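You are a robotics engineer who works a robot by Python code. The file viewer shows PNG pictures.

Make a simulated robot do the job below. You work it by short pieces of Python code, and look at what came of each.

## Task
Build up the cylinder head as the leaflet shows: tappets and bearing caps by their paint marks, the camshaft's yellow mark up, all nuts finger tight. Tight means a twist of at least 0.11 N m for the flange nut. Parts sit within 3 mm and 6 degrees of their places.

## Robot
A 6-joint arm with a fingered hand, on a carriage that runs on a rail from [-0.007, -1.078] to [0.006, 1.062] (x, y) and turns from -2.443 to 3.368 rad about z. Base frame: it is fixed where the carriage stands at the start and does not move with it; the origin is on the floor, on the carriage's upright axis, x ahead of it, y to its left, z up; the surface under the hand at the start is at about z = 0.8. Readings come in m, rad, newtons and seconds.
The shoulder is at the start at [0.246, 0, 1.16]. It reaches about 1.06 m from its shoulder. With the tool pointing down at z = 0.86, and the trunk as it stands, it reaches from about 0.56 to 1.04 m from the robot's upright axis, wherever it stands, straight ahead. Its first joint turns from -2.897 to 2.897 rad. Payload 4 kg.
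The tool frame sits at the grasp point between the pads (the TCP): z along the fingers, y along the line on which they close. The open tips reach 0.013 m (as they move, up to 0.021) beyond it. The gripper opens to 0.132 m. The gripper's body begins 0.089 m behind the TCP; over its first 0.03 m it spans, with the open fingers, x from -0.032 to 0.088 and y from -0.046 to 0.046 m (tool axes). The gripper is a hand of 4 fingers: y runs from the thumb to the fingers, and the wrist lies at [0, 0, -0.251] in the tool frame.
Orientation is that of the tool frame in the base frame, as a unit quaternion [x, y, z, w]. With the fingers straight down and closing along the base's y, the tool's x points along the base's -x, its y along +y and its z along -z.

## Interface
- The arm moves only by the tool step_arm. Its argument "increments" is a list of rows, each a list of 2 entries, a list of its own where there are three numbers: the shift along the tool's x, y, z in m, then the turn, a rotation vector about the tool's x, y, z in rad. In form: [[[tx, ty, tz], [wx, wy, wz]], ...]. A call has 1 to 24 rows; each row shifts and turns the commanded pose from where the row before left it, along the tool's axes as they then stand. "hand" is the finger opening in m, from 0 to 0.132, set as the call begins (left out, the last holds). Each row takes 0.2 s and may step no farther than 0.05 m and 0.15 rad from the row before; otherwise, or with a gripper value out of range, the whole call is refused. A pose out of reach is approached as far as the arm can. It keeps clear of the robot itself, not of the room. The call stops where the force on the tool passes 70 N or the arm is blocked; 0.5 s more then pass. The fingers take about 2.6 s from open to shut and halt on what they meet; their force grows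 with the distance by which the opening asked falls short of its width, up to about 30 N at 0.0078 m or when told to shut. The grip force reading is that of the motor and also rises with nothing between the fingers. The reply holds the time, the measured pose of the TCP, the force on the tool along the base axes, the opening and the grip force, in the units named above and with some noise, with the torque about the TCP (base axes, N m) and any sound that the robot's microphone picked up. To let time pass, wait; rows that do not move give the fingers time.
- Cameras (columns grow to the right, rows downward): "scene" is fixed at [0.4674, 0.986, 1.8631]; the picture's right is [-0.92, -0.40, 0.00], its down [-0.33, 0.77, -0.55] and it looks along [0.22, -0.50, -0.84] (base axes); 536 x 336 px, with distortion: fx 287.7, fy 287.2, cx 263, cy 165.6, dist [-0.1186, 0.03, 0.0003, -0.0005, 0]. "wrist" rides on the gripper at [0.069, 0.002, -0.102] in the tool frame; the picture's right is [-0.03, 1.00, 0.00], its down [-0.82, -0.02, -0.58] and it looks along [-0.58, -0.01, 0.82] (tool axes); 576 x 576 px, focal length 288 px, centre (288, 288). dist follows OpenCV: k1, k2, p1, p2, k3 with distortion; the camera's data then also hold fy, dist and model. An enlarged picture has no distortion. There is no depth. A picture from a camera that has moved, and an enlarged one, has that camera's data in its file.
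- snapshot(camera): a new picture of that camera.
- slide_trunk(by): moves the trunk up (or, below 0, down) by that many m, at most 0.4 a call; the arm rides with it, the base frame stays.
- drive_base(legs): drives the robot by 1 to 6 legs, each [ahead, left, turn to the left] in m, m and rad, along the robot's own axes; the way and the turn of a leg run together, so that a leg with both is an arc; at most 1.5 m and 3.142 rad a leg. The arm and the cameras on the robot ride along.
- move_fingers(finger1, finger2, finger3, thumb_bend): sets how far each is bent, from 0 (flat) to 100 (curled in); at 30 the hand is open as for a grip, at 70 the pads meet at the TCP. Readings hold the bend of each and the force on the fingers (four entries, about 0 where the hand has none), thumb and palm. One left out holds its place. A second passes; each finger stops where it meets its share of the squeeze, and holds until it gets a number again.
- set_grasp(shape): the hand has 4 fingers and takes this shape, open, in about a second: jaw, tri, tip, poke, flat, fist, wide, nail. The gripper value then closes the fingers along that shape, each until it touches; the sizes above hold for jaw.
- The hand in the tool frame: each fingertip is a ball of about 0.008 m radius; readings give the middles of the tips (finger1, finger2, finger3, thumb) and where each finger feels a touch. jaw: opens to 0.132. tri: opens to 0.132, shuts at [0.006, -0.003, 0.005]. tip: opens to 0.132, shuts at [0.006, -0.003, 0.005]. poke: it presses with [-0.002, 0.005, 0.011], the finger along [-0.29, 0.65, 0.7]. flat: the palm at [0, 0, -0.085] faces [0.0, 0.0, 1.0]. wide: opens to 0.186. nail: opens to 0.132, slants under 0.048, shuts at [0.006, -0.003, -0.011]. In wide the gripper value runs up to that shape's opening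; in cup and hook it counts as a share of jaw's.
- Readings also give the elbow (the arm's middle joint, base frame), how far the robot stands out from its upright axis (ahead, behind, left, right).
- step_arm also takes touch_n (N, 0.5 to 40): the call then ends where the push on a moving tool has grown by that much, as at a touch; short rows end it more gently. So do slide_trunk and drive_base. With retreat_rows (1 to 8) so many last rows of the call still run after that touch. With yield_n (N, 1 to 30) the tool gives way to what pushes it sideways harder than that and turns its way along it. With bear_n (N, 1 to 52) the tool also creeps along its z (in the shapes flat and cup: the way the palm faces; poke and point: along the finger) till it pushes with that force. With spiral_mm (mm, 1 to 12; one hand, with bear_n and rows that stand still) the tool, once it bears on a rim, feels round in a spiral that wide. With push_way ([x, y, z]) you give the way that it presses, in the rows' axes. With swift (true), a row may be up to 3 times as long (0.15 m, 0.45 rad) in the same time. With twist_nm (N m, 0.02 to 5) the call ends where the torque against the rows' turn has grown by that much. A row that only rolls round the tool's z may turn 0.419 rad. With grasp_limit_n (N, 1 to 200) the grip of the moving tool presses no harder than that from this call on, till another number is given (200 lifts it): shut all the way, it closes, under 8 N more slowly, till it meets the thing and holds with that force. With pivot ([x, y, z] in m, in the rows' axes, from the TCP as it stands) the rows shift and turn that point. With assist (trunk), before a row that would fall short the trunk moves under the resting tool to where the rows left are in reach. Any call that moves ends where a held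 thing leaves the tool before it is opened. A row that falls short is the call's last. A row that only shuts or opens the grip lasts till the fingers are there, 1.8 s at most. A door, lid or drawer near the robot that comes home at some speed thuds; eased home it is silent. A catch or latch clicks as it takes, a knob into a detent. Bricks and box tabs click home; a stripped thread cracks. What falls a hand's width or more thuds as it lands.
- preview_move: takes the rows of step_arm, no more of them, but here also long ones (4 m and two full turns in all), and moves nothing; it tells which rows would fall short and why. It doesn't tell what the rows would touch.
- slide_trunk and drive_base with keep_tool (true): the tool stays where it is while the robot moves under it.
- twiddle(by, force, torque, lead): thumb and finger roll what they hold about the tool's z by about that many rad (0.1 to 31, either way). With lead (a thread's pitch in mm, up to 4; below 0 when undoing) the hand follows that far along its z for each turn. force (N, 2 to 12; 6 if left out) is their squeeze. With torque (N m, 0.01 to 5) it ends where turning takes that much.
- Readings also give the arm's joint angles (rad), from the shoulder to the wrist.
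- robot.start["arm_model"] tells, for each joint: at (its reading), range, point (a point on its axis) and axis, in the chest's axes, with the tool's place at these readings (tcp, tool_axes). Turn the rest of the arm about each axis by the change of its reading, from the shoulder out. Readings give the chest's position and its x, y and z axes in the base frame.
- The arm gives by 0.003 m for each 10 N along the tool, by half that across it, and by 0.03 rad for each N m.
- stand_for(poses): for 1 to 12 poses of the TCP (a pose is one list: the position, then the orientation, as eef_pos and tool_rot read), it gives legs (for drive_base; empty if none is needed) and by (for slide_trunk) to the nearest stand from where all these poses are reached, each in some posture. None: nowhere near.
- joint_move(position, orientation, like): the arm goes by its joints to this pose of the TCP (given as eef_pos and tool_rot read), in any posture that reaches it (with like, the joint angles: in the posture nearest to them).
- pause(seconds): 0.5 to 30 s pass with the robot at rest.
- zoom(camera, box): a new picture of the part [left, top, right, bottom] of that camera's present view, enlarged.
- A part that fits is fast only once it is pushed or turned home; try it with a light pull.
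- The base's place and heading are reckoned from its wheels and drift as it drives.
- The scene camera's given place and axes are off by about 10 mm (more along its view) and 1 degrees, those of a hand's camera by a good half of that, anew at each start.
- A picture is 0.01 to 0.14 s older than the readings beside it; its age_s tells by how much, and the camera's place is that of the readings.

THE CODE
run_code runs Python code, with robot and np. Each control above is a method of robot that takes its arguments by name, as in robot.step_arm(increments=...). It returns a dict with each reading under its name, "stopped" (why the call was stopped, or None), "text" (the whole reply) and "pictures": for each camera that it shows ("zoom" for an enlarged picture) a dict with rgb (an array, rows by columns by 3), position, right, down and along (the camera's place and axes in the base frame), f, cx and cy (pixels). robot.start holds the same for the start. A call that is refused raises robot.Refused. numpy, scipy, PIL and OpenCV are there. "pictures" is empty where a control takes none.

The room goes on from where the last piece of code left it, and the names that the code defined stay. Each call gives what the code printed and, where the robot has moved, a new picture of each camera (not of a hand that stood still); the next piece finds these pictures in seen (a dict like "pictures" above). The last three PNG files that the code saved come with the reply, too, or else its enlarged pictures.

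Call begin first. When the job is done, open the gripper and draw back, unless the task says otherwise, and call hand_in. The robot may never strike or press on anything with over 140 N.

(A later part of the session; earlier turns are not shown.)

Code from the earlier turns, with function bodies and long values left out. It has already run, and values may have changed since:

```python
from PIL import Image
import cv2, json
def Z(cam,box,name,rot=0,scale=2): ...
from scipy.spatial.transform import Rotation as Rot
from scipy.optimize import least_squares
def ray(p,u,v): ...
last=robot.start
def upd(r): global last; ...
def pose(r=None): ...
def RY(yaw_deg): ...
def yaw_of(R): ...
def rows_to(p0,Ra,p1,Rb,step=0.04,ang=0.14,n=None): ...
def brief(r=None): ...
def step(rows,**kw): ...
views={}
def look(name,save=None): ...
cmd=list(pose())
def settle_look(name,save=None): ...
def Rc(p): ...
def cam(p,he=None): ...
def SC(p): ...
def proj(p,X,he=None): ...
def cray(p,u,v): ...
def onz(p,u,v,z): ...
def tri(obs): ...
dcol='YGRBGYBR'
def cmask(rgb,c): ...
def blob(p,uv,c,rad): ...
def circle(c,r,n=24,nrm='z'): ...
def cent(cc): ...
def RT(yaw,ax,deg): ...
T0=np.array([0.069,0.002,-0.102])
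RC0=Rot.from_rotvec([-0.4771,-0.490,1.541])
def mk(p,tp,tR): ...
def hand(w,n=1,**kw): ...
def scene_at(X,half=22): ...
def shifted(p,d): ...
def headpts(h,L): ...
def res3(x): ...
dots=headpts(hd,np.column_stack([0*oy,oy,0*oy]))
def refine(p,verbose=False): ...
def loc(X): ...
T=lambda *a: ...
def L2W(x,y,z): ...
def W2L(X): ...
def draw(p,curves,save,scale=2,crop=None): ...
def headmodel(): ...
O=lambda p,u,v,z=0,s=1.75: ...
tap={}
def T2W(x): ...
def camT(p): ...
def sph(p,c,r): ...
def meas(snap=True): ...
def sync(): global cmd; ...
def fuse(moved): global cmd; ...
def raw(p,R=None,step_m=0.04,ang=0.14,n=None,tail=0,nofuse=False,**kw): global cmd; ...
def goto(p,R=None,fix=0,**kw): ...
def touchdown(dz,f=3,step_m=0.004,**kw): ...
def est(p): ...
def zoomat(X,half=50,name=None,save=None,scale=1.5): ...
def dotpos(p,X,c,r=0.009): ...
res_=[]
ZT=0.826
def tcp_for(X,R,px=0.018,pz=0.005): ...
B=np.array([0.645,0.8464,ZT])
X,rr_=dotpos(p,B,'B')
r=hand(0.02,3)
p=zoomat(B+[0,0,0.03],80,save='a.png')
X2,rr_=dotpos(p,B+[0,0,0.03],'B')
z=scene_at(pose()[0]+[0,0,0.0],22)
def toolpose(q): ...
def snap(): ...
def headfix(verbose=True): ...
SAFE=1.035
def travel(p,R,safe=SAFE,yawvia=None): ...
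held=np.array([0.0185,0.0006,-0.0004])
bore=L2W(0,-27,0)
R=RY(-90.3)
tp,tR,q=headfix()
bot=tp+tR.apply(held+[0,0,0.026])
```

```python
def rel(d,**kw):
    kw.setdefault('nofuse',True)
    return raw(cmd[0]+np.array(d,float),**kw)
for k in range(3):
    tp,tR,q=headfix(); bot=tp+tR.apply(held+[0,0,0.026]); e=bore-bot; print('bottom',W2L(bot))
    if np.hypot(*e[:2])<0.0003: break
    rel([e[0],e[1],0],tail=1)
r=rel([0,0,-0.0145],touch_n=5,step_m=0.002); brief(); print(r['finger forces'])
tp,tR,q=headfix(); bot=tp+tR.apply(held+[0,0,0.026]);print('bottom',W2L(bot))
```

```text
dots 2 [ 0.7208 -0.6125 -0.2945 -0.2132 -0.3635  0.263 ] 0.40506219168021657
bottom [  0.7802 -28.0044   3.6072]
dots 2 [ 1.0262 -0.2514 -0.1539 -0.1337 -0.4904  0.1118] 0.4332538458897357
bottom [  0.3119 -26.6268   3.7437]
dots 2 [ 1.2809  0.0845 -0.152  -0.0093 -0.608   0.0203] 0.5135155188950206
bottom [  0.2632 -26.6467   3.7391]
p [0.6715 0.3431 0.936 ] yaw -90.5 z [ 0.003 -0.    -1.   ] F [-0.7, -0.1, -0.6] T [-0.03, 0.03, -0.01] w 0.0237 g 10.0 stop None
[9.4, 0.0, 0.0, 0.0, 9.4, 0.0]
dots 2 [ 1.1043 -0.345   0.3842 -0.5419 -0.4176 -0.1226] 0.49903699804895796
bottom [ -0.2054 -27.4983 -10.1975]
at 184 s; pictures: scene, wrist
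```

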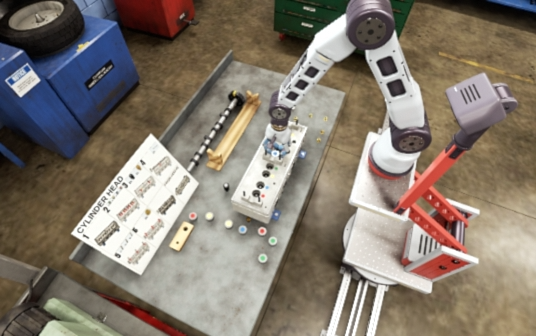

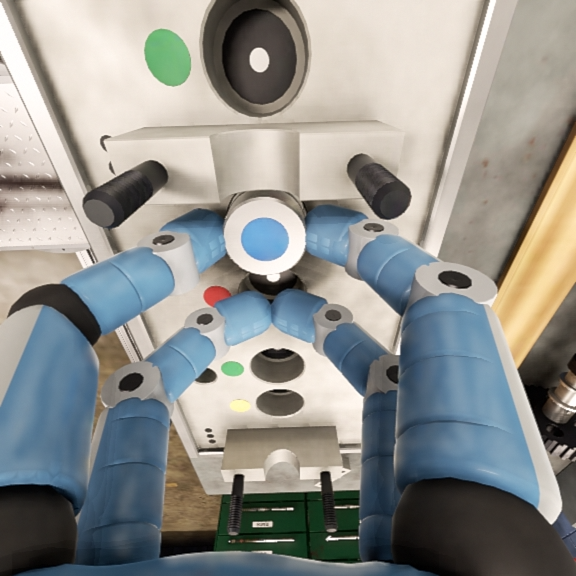

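```python
r=rel([0,0,-0.002],touch_n=3,step_m=0.001); brief()
r=hand(0.042); r=hand(0.042,2); brief(); print(r['fingertips']); print([l for l in r['text'].split('\n') if 'sound' in l or 'hear' in l])
goto(cmd[0]+[0,0,0.03],step_m=0.015)
tp,tR,q=headfix()
def tapz(q,y,c):
    # height of a tappet's top from its dot, given that it is on the bore axis
    best=None
    uv,ar=cent(proj(q,circle(L2W(0,y,10),0.009))); b=blob(q,uv,c,np.sqrt(ar)*1.0+3)
    if b is None: return None
    zs=np.arange(0,25,0.1); e=[np.linalg.norm(cent(proj(q,circle(L2W(0,y,z),0.009)))[0]-np.array(b[:2])-.5) for z in zs]
    z=zs[np.argmin(e)]; return z,min(e),b[2]/cent(proj(q,circle(L2W(0,y,z),0.009)))[1]
print(tapz(q,-27,'B'))
z=scene_at(L2W(0,-27,10),22); Image.fromarray(z['rgb']).save('c.png')
```

```text
p [0.6717 0.3418 0.9339] yaw -90.5 z [ 0.003  0.003 -1.   ] F [0.2, 0.8, 0.2] T [-0.01, 0.02, 0.0] w 0.0228 g 10.1 stop stopped in row 3: the force on the tool changed by as much as was asked; the commanded pose now lies on the row's line, as far along as the tool got
p [0.6716 0.3418 0.934 ] yaw -90.5 z [ 0.003  0.003 -1.   ] F [-0.3, -0.2, 0.3] T [0.01, 0.02, 0.02] w 0.0413 g 0.0 stop None
[[0.0179, 0.0288, 0.0049], [-0.0183, 0.0292, 0.005], [-0.0179, -0.0298, 0.0055], [0.0188, -0.0287, 0.006]]
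[]
dots 5 [ 0.0461  0.0787 -0.3339 -1.0157 -0.0489  1.3176] 0.5008700920265254
(np.float64(9.0), np.float64(0.9017507273431165), np.float64(0.9258048567330787))
at 188 s; pictures: scene, wrist, c.png
```

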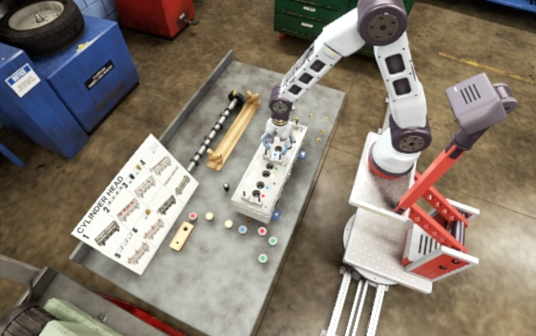

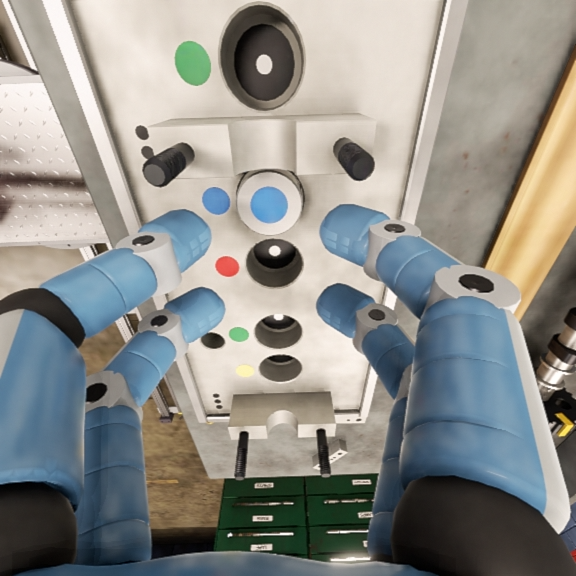

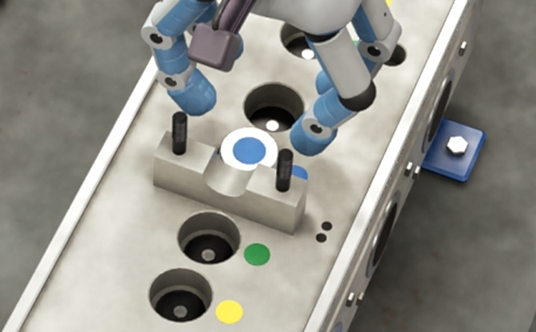

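```python
def sounds(r): 
    return [l for l in r['text'].split('\n') if not any(l.startswith(k) for k in ('time','eef','tool_rot','wrist_f','mean f','torque','width','grasp_f','shape','bend','finger','touch','joint','elbow','trunk','robot x','stands','chest'))]
_upd=upd
def upd(r):
    global last
    last=r; s=[l for l in sounds(r) if not l.startswith('stopped in row')]
    if s: print('   >>',s)
    return r
def pick_tappet(k,yaw,px,opening=0.044):
    R=RY(yaw); B=tap[k].copy(); B[2]=ZT
    hand(opening)
    travel(tcp_for(B+[0,0,0.035],R,px),R) if False else None
    up=tcp_for(B+[0,0,0.03],R,px)
    travel([up[0],up[1],SAFE],R)
    goto([up[0],up[1],0.99]); 
    r=goto(up,R,step_m=0.02,touch_n=6)
    if r['stopped']: return None
    goto(up,R)
    p=zoomat(B,70); X,rr_=dotpos(p,B,k[0]); print(k,'at',X,rr_)
    goto(tcp_for(X+[0,0,0.012],R,px),R)
    p=zoomat(X,70); X,rr_=dotpos(p,X,k[0])
    r=raw(tcp_for(X+[0,0,-0.0055],R,px),R,step_m=0.005,touch_n=3,nofuse=True)
    if r['stopped']: print('pick stopped',r['stopped']); return None
    fuse(0.01)
    hand(0.02,grasp_limit_n=10); r=hand(0.02,2)
    p=zoomat(X,80); X2,rr_=dotpos(p,X,k[0]); h=cmd[1].inv().apply(X2-cmd[0]); print('held',h,rr_,r['finger forces'],r.get('touch'))
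    goto(cmd[0]+[0,0,0.025],step_m=0.008)
    X=cmd[0]+cmd[1].apply(h); p=zoomat(X,80,name='held'); X2,rr_=dotpos(p,X,k[0]); h2=cmd[1].inv().apply(X2-cmd[0]); print('after lift',h2,rr_,last['finger forces'])
    return h2
def place_tappet(y,c,yaw,held):
    bore=L2W(0,y,0); R=RY(yaw)
    travel(bore+[0,0,0.026+0.065]-R.apply(held),R)
    r=goto(bore+[0,0,0.026+0.012]-R.apply(held),R,step_m=0.02,touch_n=6)
    if r['stopped']: return False
    goto(bore+[0,0,0.026+0.005]-R.apply(held),R)
    for att in range(3):
        for k in range(3):
            tp,tR,q=headfix(False); bot=tp+tR.apply(held+[0,0,0.026]); e=bore-bot; print(' bottom',W2L(bot))
            if np.hypot(*e[:2])<0.0005: break
            rel([e[0],e[1],0],tail=1)
        r=rel([0,0,-0.012+e[2]],touch_n=4,step_m=0.002)
        tp,tR,q=headfix(False); bot=W2L(tp+tR.apply(held+[0,0,0.026])); print(' down to',bot,r['wrist_force'],bool(r['stopped']))
        if bot[2]<-5.5: break
        rel([0,0,0.006])
    else: return False
    hand(0.042); hand(0.042,2)
    goto(cmd[0]+[0,0,0.035],step_m=0.015)
    tp,tR,q=headfix(False); print(' top',tapz(q,y,c))
    return True
h=pick_tappet('G2',-90,-0.018)
Image.fromarray(views['held']['rgb']).save('a.png')
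```

```text
G2 at [0.5669 0.7338 0.826 ] 0.008874790313123018
held [-0.0166  0.0004 -0.0009] 0.008821754288741438 [0.1, 4.7, 5.0, 0.1, 0.0, 0.1] [None, [-0.018, 0.0163, 0.0066], [-0.018, -0.0166, 0.007], None]
after lift [-0.0167  0.0005 -0.0009] 0.00886494750494747 [0.0, 9.1, 9.1, 0.0, 0.1, 0.0]
at 204 s; pictures: scene, wrist, a.png
```

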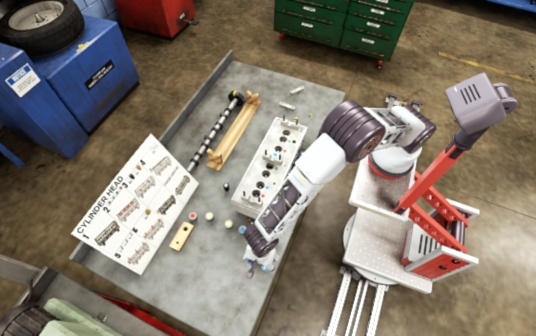

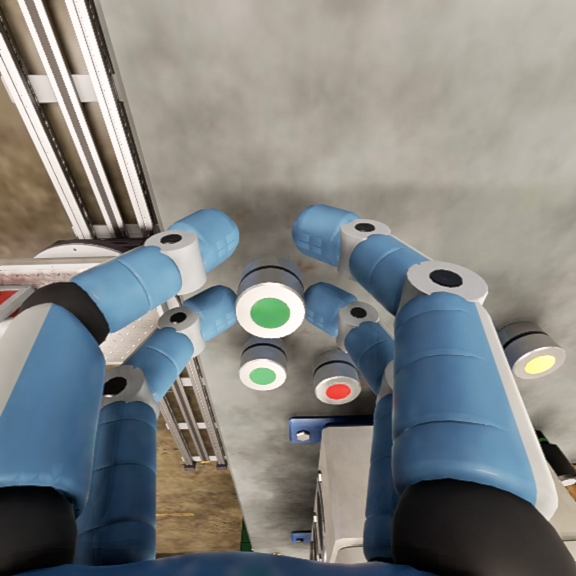

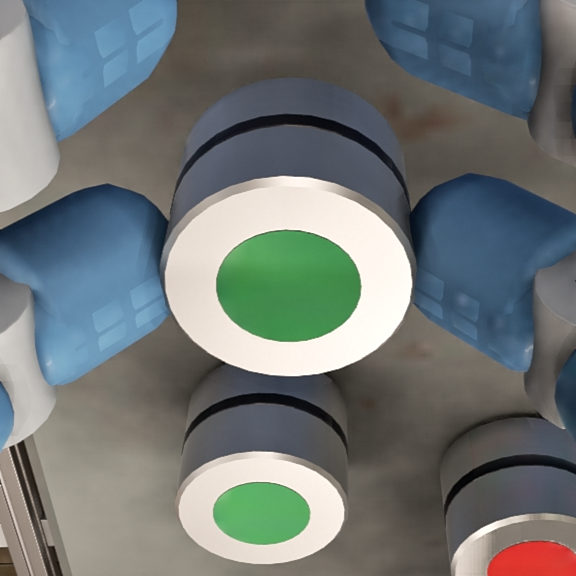

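```python
h=np.array([-0.0174,0.0005,-0.0002])
print(place_tappet(-119,'G',-90.3,h))
```

```text
bottom [   0.9149 -119.3938    4.9761]
 bottom [   0.913  -119.3853    5.3266]
 bottom [  -0.1012 -118.8027    5.5254]
 down to [  -0.4263 -118.7036  -10.9593] [0.7, -0.9, 1.2] False
 top (np.float64(8.200000000000001), np.float64(0.7825524508686595), np.float64(0.8800678717642425))
True
at 218 s; pictures: scene, wrist
```

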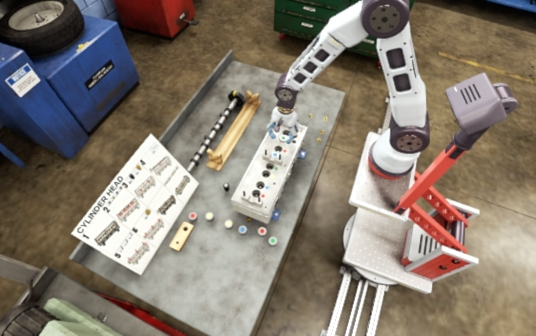

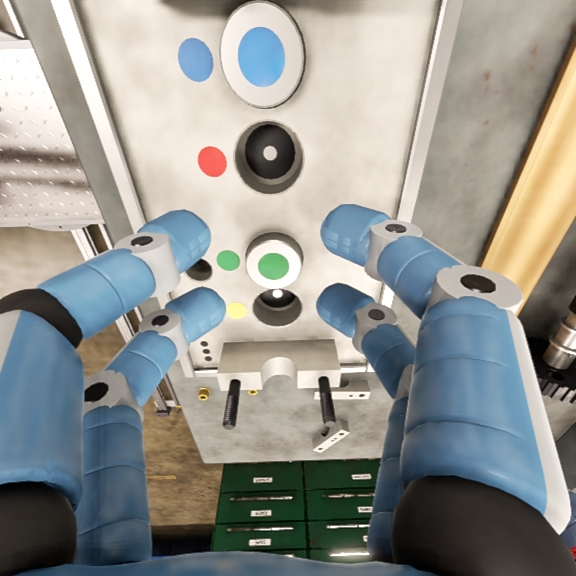

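```python
h=pick_tappet('Y1',-120,-0.018,0.042)
if h is not None:
    r=upd(robot.move_fingers(finger1=52,thumb_bend=52)); print(r['fingertips'],r['finger forces'],r['shape'],r['grasp_force'],r['width'])
    X=cmd[0]+cmd[1].apply(h); p=zoomat(X,80,name='held'); X2,rr_=dotpos(p,X,'Y'); h=cmd[1].inv().apply(X2-cmd[0]); print(h,rr_)
```

```text
Y1 at [0.7397 0.6626 0.826 ] 0.00904303253456659
held [-0.0178  0.0004 -0.0007] 0.008985806370093559 [0.1, 3.8, 3.8, 0.0, 0.1, 0.1] [None, [-0.0182, 0.0167, 0.0057], [-0.0192, -0.0158, 0.0057], None]
after lift [-0.0177  0.0004 -0.0007] 0.00899891012267715 [0.1, 8.1, 8.1, 0.1, 0.0, 0.0]
[[0.0184, 0.0291, 0.006], [-0.0178, 0.0213, 0.0062], [-0.0184, -0.0215, 0.006], [0.0183, -0.0372, 0.0046]] [0.0, 4.1, 4.0, 0.1, 0.0, 0.1] fingers 4.8 0.0498
[-0.0177  0.0003 -0.0007] 0.00900440769609777
at 235 s; pictures: scene, wrist, 365_zoom.png, 368_zoom.png, 370_zoom.png
```

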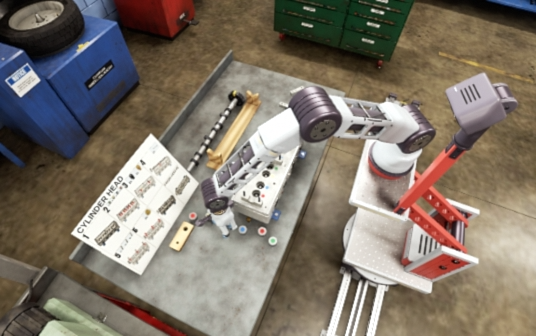

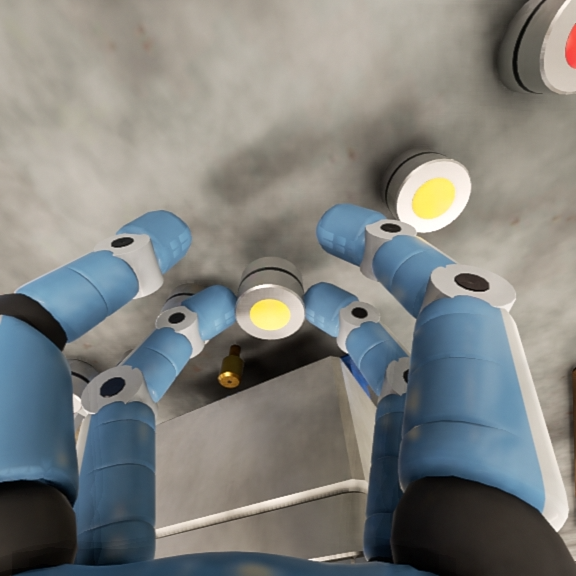

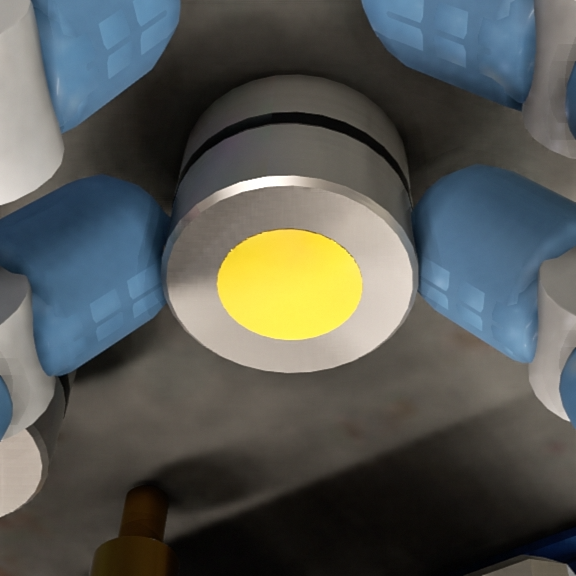

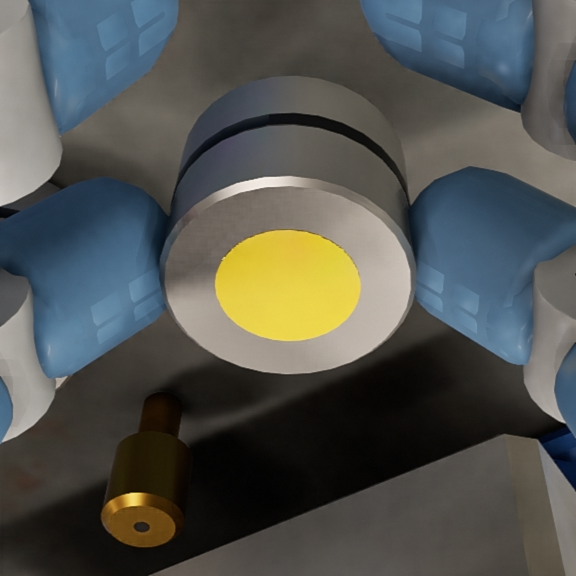

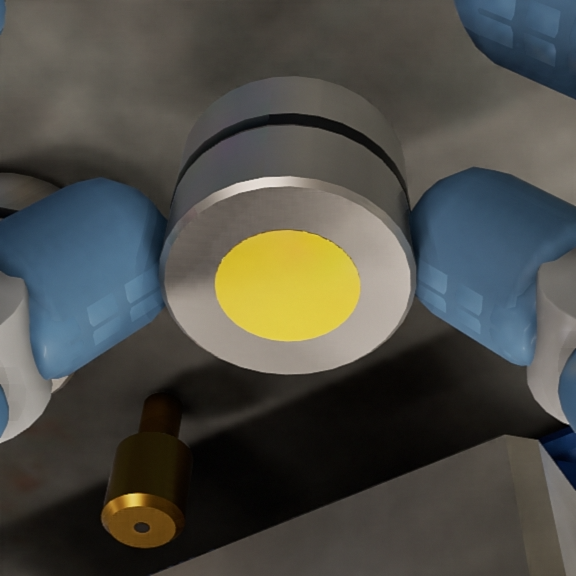

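```python
def nopic(): Image.fromarray(np.zeros((8,8,3),np.uint8)).save('n.png')
ok=place_tappet(-157,'Y',-90.3,np.array([-0.0178,0.0004,-0.0005])); print(ok,last['shape'])
def adj(h): return np.array([0.5*(h[0]+np.sign(h[0])*0.018),h[1],h[2]])
if ok:
    h=pick_tappet('G1',-60,-0.018,0.042)
    if h is not None: print(place_tappet(27,'G',-90.3,adj(h)))
nopic()
```

```text
bottom [   0.5338 -156.8377    5.1133]
 bottom [   0.6108 -156.9037    4.665 ]
 bottom [  -0.3167 -157.2927    5.1649]
 down to [  -0.3758 -156.8947   -4.3088] [-0.3, -1.0, -0.3] True
 bottom [  -0.7341 -157.7526    3.0431]
 bottom [  -0.2508 -156.4379    1.6845]
 bottom [   0.2634 -157.3555    1.4301]
 down to [  -0.2519 -156.7975   -5.8968] [0.1, -0.4, -0.7] True
 top (np.float64(5.5), np.float64(1.1946762950605296), np.float64(1.3080873214445978))
True jaw
G1 at [0.5579 0.6597 0.826 ] 0.008838979158669266
held [-0.0186  0.0007 -0.0005] 0.008845816377169488 [0.0, 8.1, 8.1, 0.0, 0.0, 0.1] [None, [-0.0181, 0.0162, 0.0056], [-0.0195, -0.0147, 0.0048], None]
after lift [-0.0186  0.0007 -0.0005] 0.008846005652867028 [0.0, 8.1, 8.1, 0.0, 0.0, 0.0]
 bottom [ 0.1737 27.9036  4.3184]
 bottom [ 0.4819 26.8766  3.8409]
 down to [ -0.37    26.6333 -11.2817] [-1.1, 0.0, 1.4] True
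 top (np.float64(7.9), np.float64(0.42283210438463), np.float64(0.8958452556881901))
True
at 281 s; pictures: scene, wrist, n.png
```

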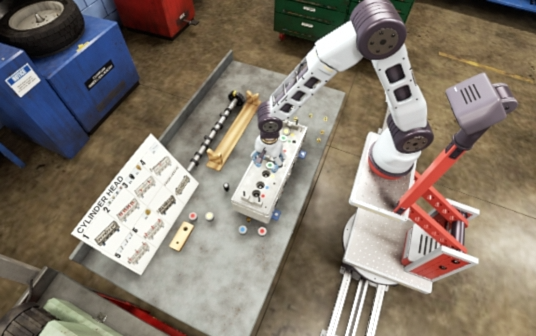

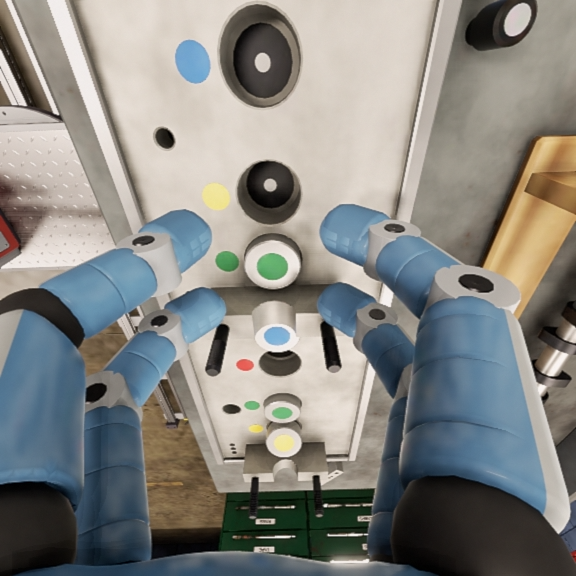

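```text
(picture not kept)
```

```python
p=zoomat(L2W(0,-138,5),48,save='a.png')
z=scene_at(L2W(0,-138,10),20); Image.fromarray(z['rgb']).resize((804,498),Image.LANCZOS).save('c.png')
```

```text
at 281 s; pictures: a.png, c.png
```

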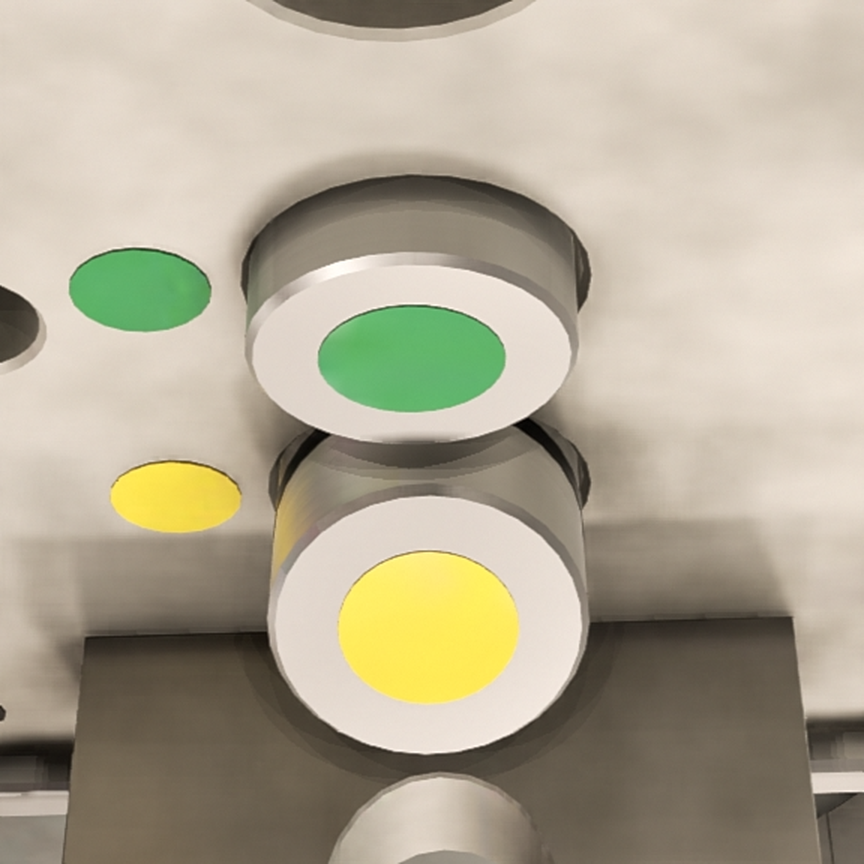

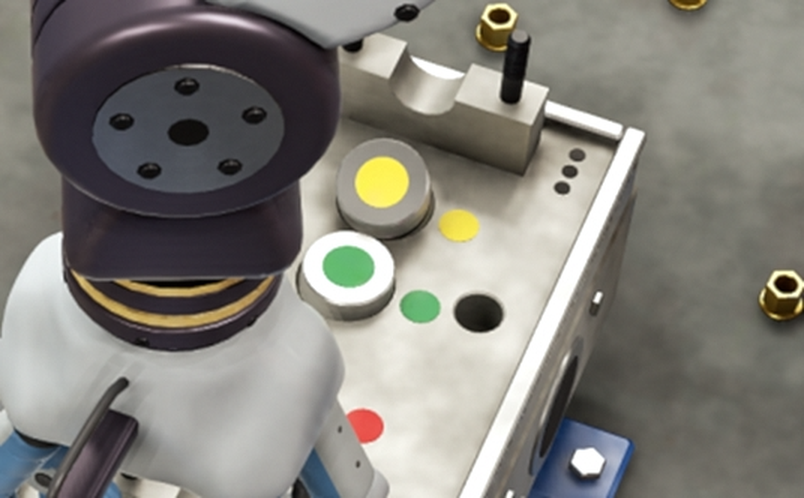

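```python
def circ3(c,n,r,N=32):
    n=np.array(n,float);n/=np.linalg.norm(n);a=np.cross([0,1,0],n);a/=np.linalg.norm(a);b=np.cross(n,a);t=np.linspace(0,2*np.pi,N,endpoint=False)
    return np.array(c)+r*(np.outer(np.cos(t),a)+np.outer(np.sin(t),b))
def dotcontour(p,X,c,r=0.009,k=1.6):
    uv,ar=cent(proj(p,circle(X,r))); rad=np.sqrt(ar)*k; m=cv2.GaussianBlur(cmask(p['rgb'],c),(0,0),0.7)
    x0,x1,y0,y1=int(max(0,uv[0]-rad)),int(min(576,uv[0]+rad)),int(max(0,uv[1]-rad)),int(min(576,uv[1]+rad))
    sub=cv2.resize(m[y0:y1,x0:x1],None,fx=4,fy=4,interpolation=cv2.INTER_LINEAR); mx=np.percentile(sub,97); bg=np.percentile(sub,30)
    cs,_=cv2.findContours((sub>(mx+bg)/2).astype(np.uint8),cv2.RETR_EXTERNAL,cv2.CHAIN_APPROX_NONE)
    c_=max(cs,key=cv2.contourArea)[:,0,:].astype(float); return (c_[::6]+.5)/4+[x0,y0]
def fitdot(views_,X,c,r=0.00893,freez=True):
    cons=[(p,dotcontour(p,X,c)) for p in views_]
    def rs(x):
        n=np.array([x[3],x[4],1]);n/=np.linalg.norm(n);out=[]
        for p,cc in cons:
            o,R,f=cam(p); d=np.column_stack([(cc[:,0]-p['cx'])/f,(cc[:,1]-p['cy'])/f,np.ones(len(cc))])@R.T
            P=o+d*(((x[:3]-o)@n)/(d@n))[:,None]; out.append((np.linalg.norm(P-x[:3],axis=1)-r)*1000)
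        return np.concatenate(out)
    s=least_squares(rs,np.r_[X,0,0],x_scale=[.001]*3+[.05]*2,loss='soft_l1',f_scale=0.1); return s.x[:3],np.degrees(np.arctan(s.x[3:])),np.std(s.fun)
def hzoom(X,half=60,save=None,scale=1.5):
    q=refine(snap()); p=zoomat(X,half,save=save,scale=scale); return shifted(p,q.get('d',np.zeros(6)))
pa=hzoom(L2W(0,-150,15),48)
travel(L2W(0,-150,0)+[0.0,0,0.10],RY(0)); pb=hzoom(L2W(0,-150,15),60,save='a.png')
goto(L2W(0,-120,100),RY(-90)); pc=hzoom(L2W(0,-150,15),60,save='b.png')
X,t,e=fitdot([pa,pb,pc],L2W(0,-152,20),'Y'); print(W2L(X),t,e)
X2,t2,e=fitdot([pa,pb,pc],L2W(0,-119,8),'G'); print(W2L(X2),t2,e)
```

```text
[  -0.1139 -150.045    17.8438] [ 0.3263 21.1286] 0.04630026685850383
[  -0.4976 -119.2515    7.9356] [ 0.0369 -0.2531] 0.05333776781224204
at 287 s; pictures: scene, wrist, a.png, b.png
```

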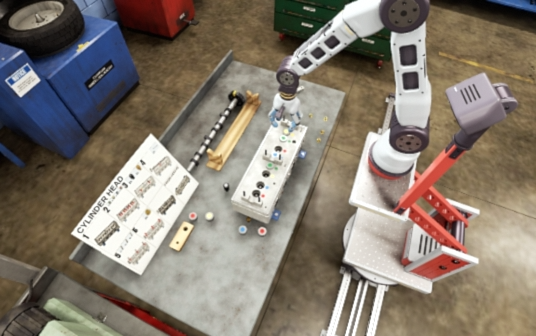

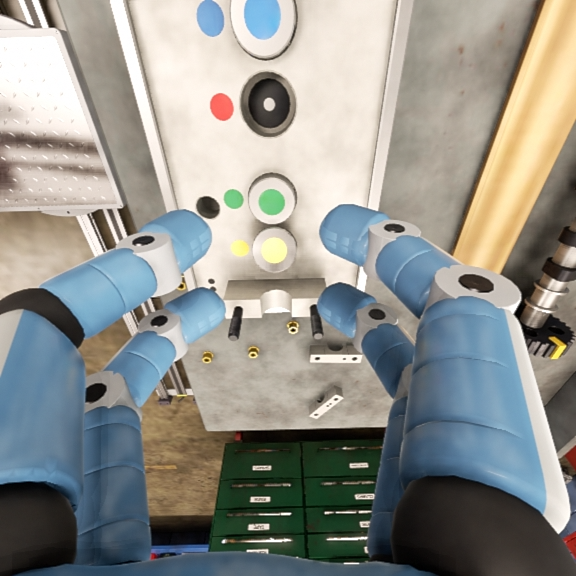

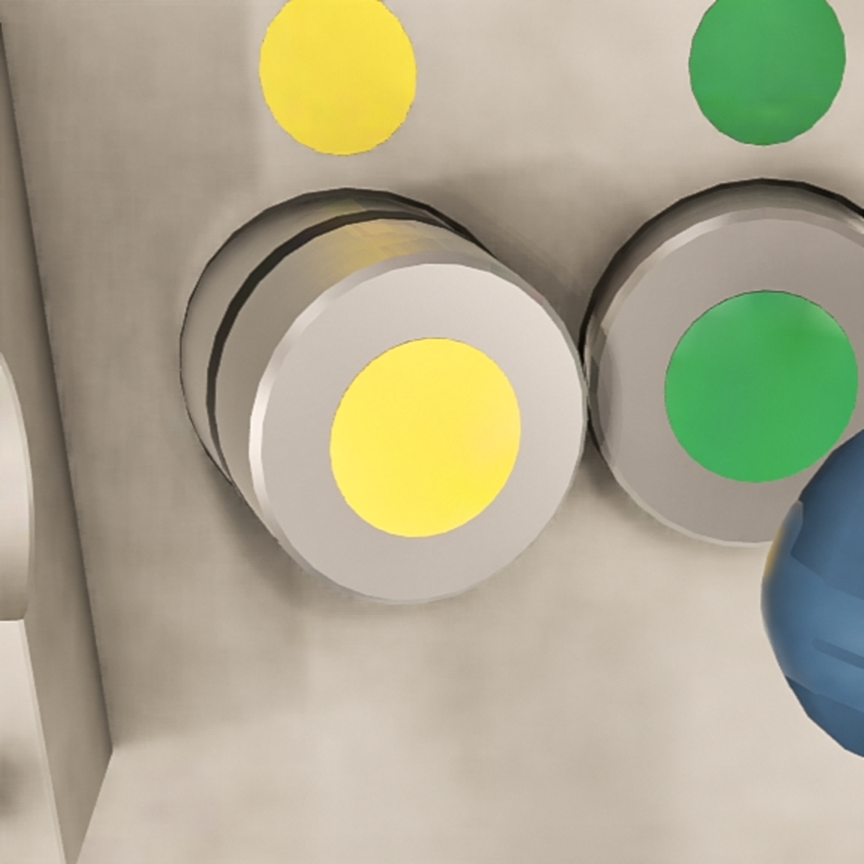

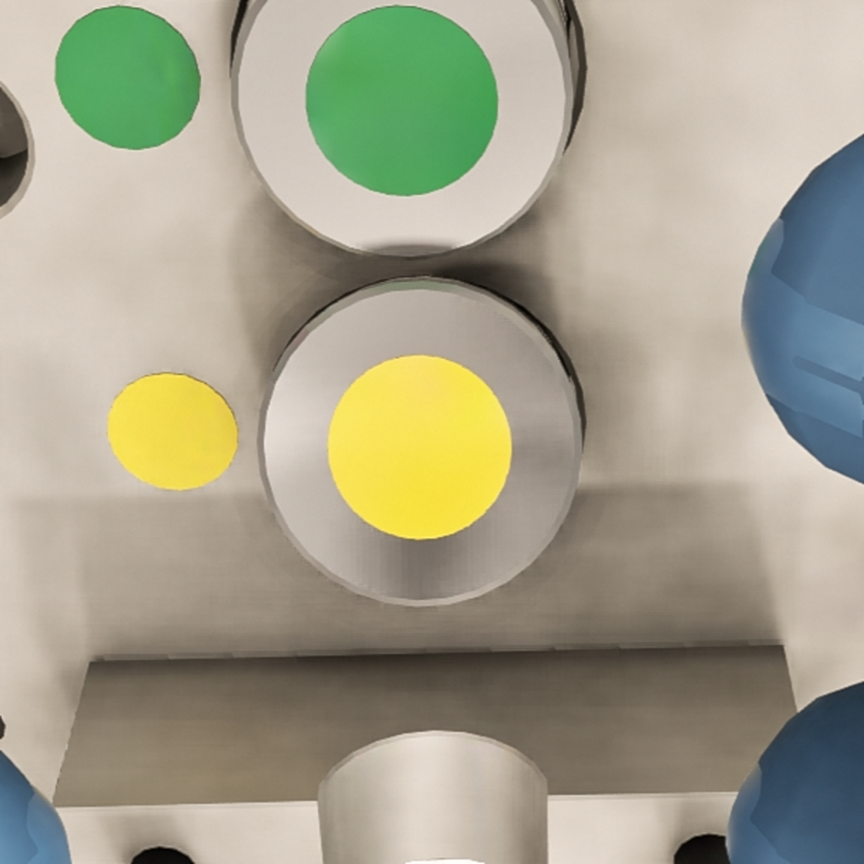

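```python
n=np.array([0,np.sin(np.radians(21)),np.cos(np.radians(21))]); C=X-0.006*n+[0,0,0.001]
R=RY(-90.3); hand(0.044)
goto(tcp_for(C+[0,0,0.025],R,-0.018),R,fix=1)
tp,tR,q=headfix(); off=tp-cmd[0]
r=raw(tcp_for(C,R,-0.018)-off,R,step_m=0.004,touch_n=3,nofuse=True); brief()
hand(0.022,grasp_limit_n=10); r=hand(0.022,3); print(r['finger forces'],r.get('touch'),r['wrist_force'])
r=rel(n*0.016,step_m=0.003,touch_n=10); brief()
r=rel([0,0,0.012],step_m=0.004); brief(); print(r['finger forces'])
Xh=X+n*0.016+[0,0,0.012]
p=hzoom(Xh,70,save='a.png',scale=1); Xh,t,e=fitdot([p],Xh,'Y'); print(W2L(Xh),t,e)
```

```text
dots 3 [ 0.7838  0.4421  0.2009  0.4225 -0.3824 -0.6627] 0.8543611151985796
p [0.6716 0.2532 0.9379] yaw -90.2 z [ 0.003 -0.003 -1.   ] F [-1.1, 0.4, -0.2] T [0.01, 0.0, 0.0] w 0.0435 g 0.0 stop None
[5.7, 7.7, 8.2, 0.0, 6.6, 0.0] [[0.0157, 0.014, 0.0115], [-0.0184, 0.015, 0.0039], [-0.0182, -0.0158, 0.0048], [0.0177, -0.0169, 0.0117]] [1.1, 0.6, 0.8]
p [0.6714 0.257  0.943 ] yaw -90.2 z [ 0.003 -0.003 -1.   ] F [-1.3, -0.3, -0.1] T [0.01, -0.03, 0.0] w 0.021 g 0.1 stop stopped in row 4: the held thing left the tool; the commanded pose is now the measured one
p [0.6726 0.2563 0.9542] yaw -90.2 z [ 0.003 -0.003 -1.   ] F [0.8, -0.6, -0.5] T [0.02, -0.04, 0.01] w 0.0224 g 0.1 stop None
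[0.0, 5.7, 5.8, 0.0, 0.1, 0.0]
[   0.8024 -146.5501   33.1298] [ 1.6064 27.0782] 0.01634920760752502
at 296 s; pictures: scene, wrist, a.png
```

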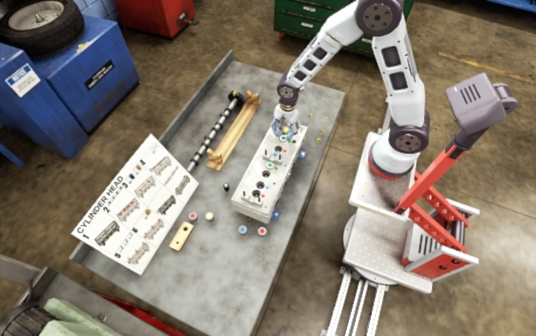

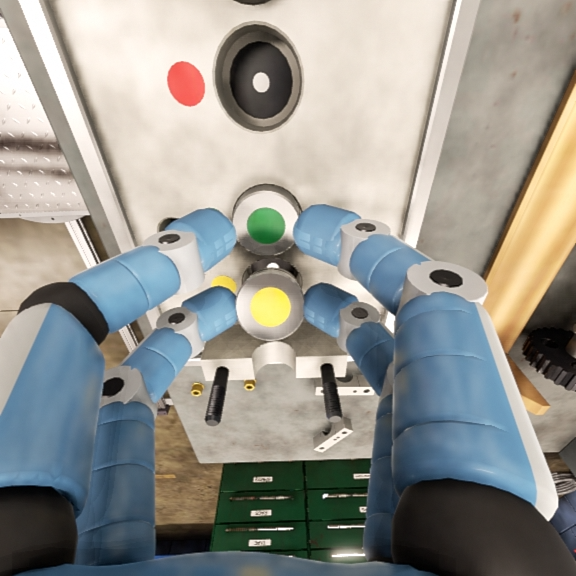

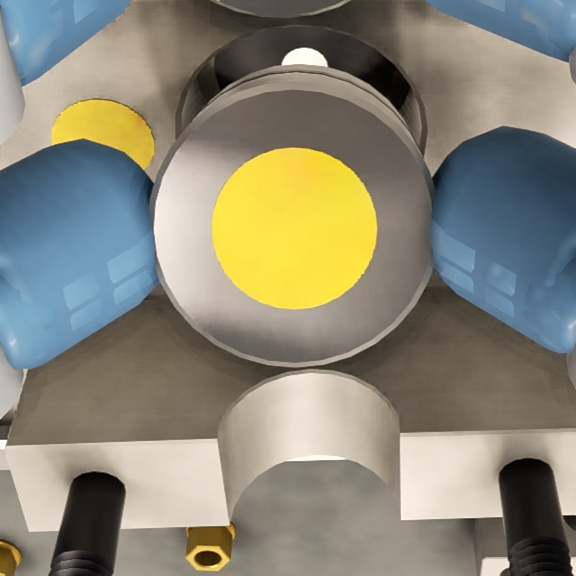

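```python
r=hand(0.016,2); print(r['finger forces'],r['grasp_force'])
goto(cmd[0]+[0,0,0.03],step_m=0.01)
pg=hzoom(L2W(0,-119,8),60); Xg,t,e=fitdot([pg],L2W(0,-119,8),'G'); print('green',W2L(Xg),t,e)
h=np.array([-0.018,0.0005,0.0]); Xh=T2W(h); p=zoomat(Xh,70); Xh,t,e=fitdot([p],Xh,'Y'); h=cmd[1].inv().apply(Xh-cmd[0]); print(h,t)
spot=np.array([0.70,0.76,0.826]); R=RY(-90)
travel(spot+[0,0,0.02]-R.apply(h),R); brief()
r=rel([0,0,-0.021],step_m=0.002,touch_n=6); brief()
Xh=T2W(h); p=zoomat(Xh,70); Xh,t,e=fitdot([p],Xh,'Y'); print(Xh,t)
nopic()
```

```text
[0.1, 9.4, 9.5, 0.0, 0.0, 0.0] 10.3
green [  -0.7441 -119.092     5.7205] [ 9.26   -9.2477] 0.9701219947645998
[-0.0154  0.0005  0.0016] [ 1.2821 26.3118]
p [0.6991 0.7765 0.8454] yaw -89.7 z [-0.001  0.001 -1.   ] F [0.4, -0.1, -1.4] T [0.02, 0.0, 0.02] w 0.0175 g 0.1 stop None
p [0.7006 0.7764 0.8311] yaw -89.7 z [-0.001  0.001 -1.   ] F [0.0, 0.6, 1.6] T [-0.01, 0.03, 0.04] w 0.0175 g 0.0 stop stopped in row 11: the force on the tool changed by as much as was asked; the commanded pose now lies on the row's line, as far along as the tool got
[0.7012 0.7603 0.8295] [10.0761 53.9227]
at 306 s; pictures: scene, wrist, n.png
```

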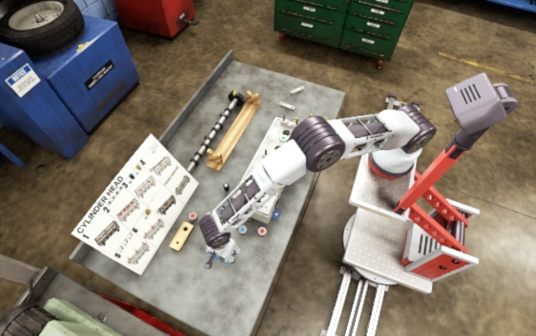

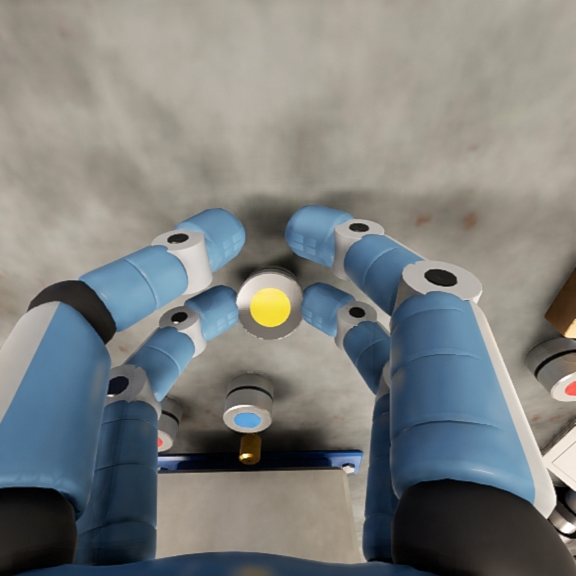

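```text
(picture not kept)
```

```python
hand(0.03); hand(0.044); hand(0.044,3)
goto(cmd[0]+[0,0,0.03],step_m=0.01)
p=zoomat([0.70,0.755,0.826],70,save='a.png',scale=1); Xh,t,e=fitdot([p],np.array([0.70,0.752,0.826]),'Y'); print(Xh,t,e); tap['Y1']=Xh
```

```text
[0.7011 0.7572 0.8261] [0.0418 0.0848] 0.020068293683837543
at 311 s; pictures: scene, wrist, a.png
```

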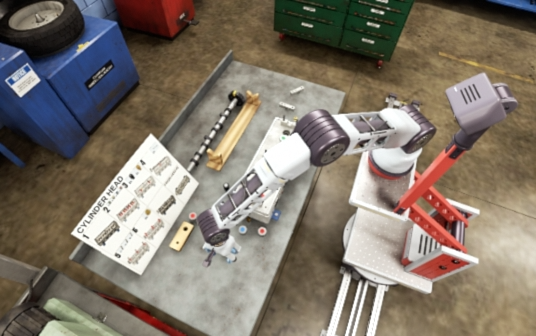

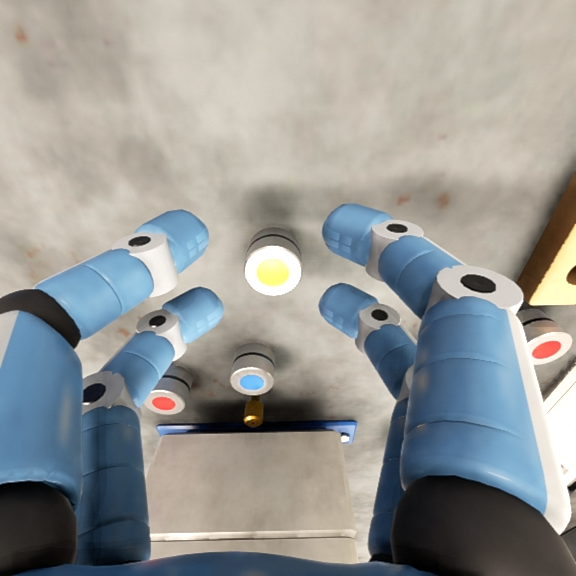

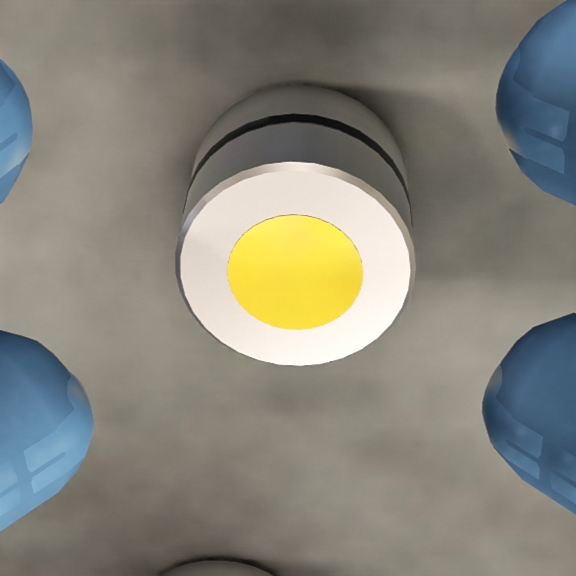

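```python
from scipy.ndimage import map_coordinates
def edgepts(p,X,r,m,n=28,span=0.0022,sign=1,minc=12):
    t=np.linspace(0,2*np.pi,n,endpoint=False); rs=np.linspace(r-span,r+span,41); out=[]
    for a in t:
        P=np.array(X)+np.outer(rs,[np.cos(a),np.sin(a),0]); uv=proj(p,P)
        if uv.min()<2 or uv.max()>574: continue
        v=sign*map_coordinates(m,[uv[:,1]-.5,uv[:,0]-.5],order=1); hi,lo=v[:5].mean(),v[-5:].mean()
        if hi-lo<minc: continue
        k=np.where((v[:-1]>=(hi+lo)/2)&(v[1:]<(hi+lo)/2))[0]
        if len(k)!=1: continue
        k=k[0];f=(v[k]-(hi+lo)/2)/(v[k]-v[k+1]); out.append(np.r_[uv[k]*(1-f)+uv[k+1]*f,hi,lo])
    out=np.array(out).reshape(-1,4)
    if len(out)>3:
        med=np.median(out[:,2]); out=out[(abs(out[:,2]-med)<0.25*abs(med)+5)]
    return out
def onplane(p,uv,z):
    o,R,f=cam(p); d=np.column_stack([(uv[:,0]-p['cx'])/f,(uv[:,1]-p['cy'])/f,np.ones(len(uv))])@R.T
    return o+d*((z-o[2])/d[:,2])[:,None]
RD=0.00665
def refine(p,verbose=False,extra=()):
    d=np.zeros(6); ps=[p]+list(extra)
    for it in range(2):
        ob=[]
        for pi,pp in enumerate(ps):
          q=shifted(pp,d); o,R,f=cam(q)
          for j in range(8):
            if (dots[j]-o)@R[:,2]<0.05 or np.linalg.norm(dots[j]-o)>0.30: continue
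            e=edgepts(q,dots[j],RD,cmask(pp['rgb'],dcol[j]),span=0.0032 if it==0 else 0.002,minc=20)
            e=e[e[:,3]<{'Y':30,'B':0,'R':22,'G':12}[dcol[j]]]
            if len(e)>=14: ob.append((pi,j,e[:,:2],np.linalg.norm(dots[j]-o)/f))
        if not ob: print('no dots'); return p
        def rs(d):
            Q=[shifted(pp,d) for pp in ps]; out=[]
            for pi,j,uv,mpp in ob:
                r_=np.linalg.norm(onplane(Q[pi],uv,dots[j][2])-dots[j],axis=1); r_=r_-RD; out.append((r_-0.8*np.median(r_))/(0.5*mpp+0.0001))
            return np.concatenate(out+[d/np.array([.0008,.0008,.0005]+[.0015]*3)])
        s=least_squares(rs,d,x_scale=0.001,loss='soft_l1'); d=s.x
    if verbose: print('dots',[(j,len(uv)) for _,j,uv,_ in ob],d*1000,np.std(s.fun))
    q=shifted(p,d);q['d']=d;q['nd']=len(ob);return q
for n_ in ('c0','c2','c3','c11','v2'):
    q=refine(views[n_],1)
def heldfit(h,c):
    Xh=T2W(h); p=zoomat(Xh,60); Xh,t,e=fitdot([p],Xh,c); n=np.r_[np.tan(np.radians(t)),1]; n/=np.linalg.norm(n)
    return cmd[1].inv().apply(Xh-cmd[0]),cmd[1].inv().apply(n),t,e
def pick_tappet(k,yaw,px,opening=0.044,near=False):
    R=RY(yaw); B=tap[k].copy(); B[2]=ZT
    hand(opening)
    up=tcp_for(B+[0,0,0.03],R,px)
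    if not near:
        travel([up[0],up[1],SAFE],R); goto([up[0],up[1],0.99]); 
    r=goto(up,R,step_m=0.02,touch_n=6)
    if r['stopped']: return None
    goto(up,R)
    p=zoomat(B,70); X,rr_=dotpos(p,B,k[0]); print(k,'at',X,rr_)
    goto(tcp_for(X+[0,0,0.012],R,px),R)
    p=zoomat(X,70); X,rr_=dotpos(p,X,k[0])
    r=raw(tcp_for(X+[0,0,-0.006],R,px),R,step_m=0.005,touch_n=3,nofuse=True)
    if r['stopped']: print('pick stopped',r['stopped']); return None
    fuse(0.01)
    hand(0.018,grasp_limit_n=8); hand(0.018,2); r=hand(0.014,3,grasp_limit_n=20); print(r['finger forces'],r.get('touch'))
    goto(cmd[0]+[0,0,0.025],step_m=0.008)
    h,n,t,e=heldfit(np.array([px,0,0]),k[0]); print('held',h,t,e,last['finger forces'])
    return h
def place_tappet(y,c,yaw,held,spread=False):
    bore=L2W(0,y,0); R=RY(yaw)
    if spread:
        kw=dict(finger1=50,thumb_bend=52) if held[0]<0 else dict(finger2=52,finger3=52)
        r=upd(robot.move_fingers(**kw)); r=upd(robot.move_fingers(**kw)); print(r['finger forces'],r['fingertips'])
    travel(bore+[0,0,0.026+0.065]-R.apply(held),R)
    r=goto(bore+[0,0,0.026+0.012]-R.apply(held),R,step_m=0.02,touch_n=6)
    if r['stopped']: return False
    goto(bore+[0,0,0.026+0.004]-R.apply(held),R)
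    held,n,t,e=heldfit(held,c); print(' held',held,t,e)
    if np.hypot(*t)>3: return False
    bt=held-0.026*n
    for k in range(5):
        tp,tR,q=headfix(k==0); bot=tp+tR.apply(bt); e=bore-bot; print(' bottom',W2L(bot))
        if np.hypot(*e[:2])<0.0004: break
        rel([e[0]*.8,e[1]*.8,0],tail=1)
    r=rel([0,0,-0.0115+e[2]],touch_n=3,step_m=0.002)
    held,n,t,e=heldfit(held,c)
    tp,tR,q=headfix(False); bot=W2L(tp+tR.apply(held-0.026*n)); print(' down to',bot,'tilt',t,r['wrist_force'],bool(r['stopped']))
    if bot[2]>-4.5 or np.hypot(*t)>4: return False
    hand(0.042); hand(0.042,2)
    goto(cmd[0]+[0,0,0.035],step_m=0.015)
    X=L2W(0,y,8); p=hzoom(X,60); X,t,e=fitdot([p],X,c); print(' seated',W2L(X),t,e)
    return abs(W2L(X)[2]-8)<1.5
h=pick_tappet('Y1',-90,-0.018,near=True)
ok=place_tappet(-157,'Y',-90.3,h,spread=True); print(ok); nopic()
```

```text
dots [(2, 28), (4, 28), (5, 28), (6, 28), (7, 28)] [-0.1449  0.1764  0.3163 -0.4702 -0.0096  0.1776] 0.11652580306848395
dots [(4, 28), (5, 28), (6, 28), (7, 28)] [ 0.0537 -0.2944 -0.0188 -0.1427 -0.0517 -0.5426] 0.16837112989501707
dots [(0, 26), (1, 28), (2, 19), (3, 28), (4, 28), (5, 28)] [-0.0126  0.6719 -0.4352  0.5913 -0.1791 -0.2059] 0.1576313922952594
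dots [(0, 28), (1, 28), (2, 28), (3, 28)] [-0.3801  0.2152 -0.4011 -0.0733  0.4109 -0.0844] 0.1303273772945802
dots [(0, 28), (1, 28), (2, 28), (3, 28), (4, 28), (5, 28), (6, 28), (7, 23)] [ 0.6602  0.399   0.4089 -1.2194 -0.5428  0.8288] 0.16312988051198657
Y1 at [0.7007 0.7577 0.826 ] 0.00897905130687972
[0.0, 16.4, 16.5, 0.1, 0.1, 0.0] [None, [-0.0182, 0.0156, 0.0049], [-0.0184, -0.0157, 0.0041], None]
held [-0.0179  0.0005 -0.0016] [-0.2518  0.6317] 0.017266185919213896 [0.0, 16.4, 16.3, 0.1, 0.0, 0.0]
[0.1, 7.6, 7.7, 0.0, 0.0, 0.1] [[0.0178, 0.0414, 0.0059], [-0.0179, 0.0208, 0.0037], [-0.0177, -0.021, 0.0053], [0.0171, -0.0378, 0.0051]]
 held [-0.018   0.0005 -0.0007] [-0.7155  0.6826] 0.017508314900285454
dots [(0, 22), (1, 28), (2, 28)] [ 0.384  -0.2571 -0.6172  0.1711 -0.2798  0.5726] 0.21038855027340697
 bottom [   0.9581 -157.7351    2.3704]
 bottom [   0.636  -157.1324    1.623 ]
 bottom [  -0.1876 -157.5695    2.5109]
 bottom [   0.2872 -156.2796    2.2041]
 bottom [  -0.2203 -157.5671    1.928 ]
 down to [   0.1485 -156.9298   -3.3168] tilt [-0.8059  1.649 ] [-0.9, -1.2, -1.1] True
False
at 341 s; pictures: scene, wrist, n.png
```

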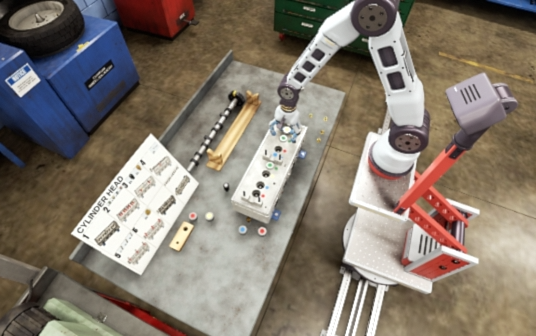

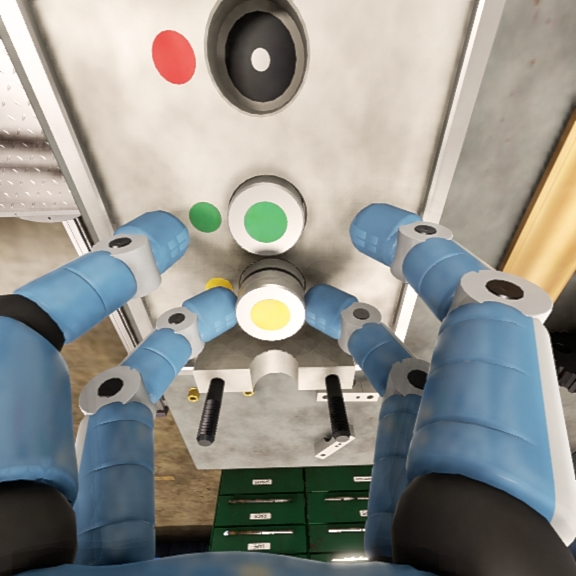

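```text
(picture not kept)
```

```python
def tstate(h,c):
    h,n,t,e=heldfit(h,c); tp,tR,q=headfix(False); bot=W2L(tp+tR.apply(h-0.026*n)); top=W2L(tp+tR.apply(h)); print(' bot',bot,'top',top,'tilt',t,last.get('mean force',last['wrist_force']),bool(last['stopped'])); return h,bot,t
for k in range(4):
    r=rel([0,0,-0.002],touch_n=4,step_m=0.001,tail=2); h,bot,t=tstate(h,'Y')
    if np.hypot(*t)>4 or r['stopped']: break
nopic()
```

```text
bot [   0.1094 -156.8337   -5.7007] top [  -0.2607 -156.2824   20.2908] tilt [-0.8121  1.2251] [-0.27, -0.27, -0.41] False
 bot [   0.1391 -156.9283   -7.2162] top [  -0.2233 -156.351    18.7749] tilt [-0.7967  1.2754] [-0.19, 0.04, -0.45] False
 bot [   0.1594 -157.0279   -9.3406] top [  -0.2061 -156.4333   16.65  ] tilt [-0.8005  1.3187] [-0.23, -0.17, -0.58] False
 bot [   0.0474 -157.1613  -10.7728] top [  -0.3915 -155.9639   15.1959] tilt [-0.9469  2.6554] [0.2, -0.6, 0.1] True
at 346 s; pictures: scene, wrist, n.png
```

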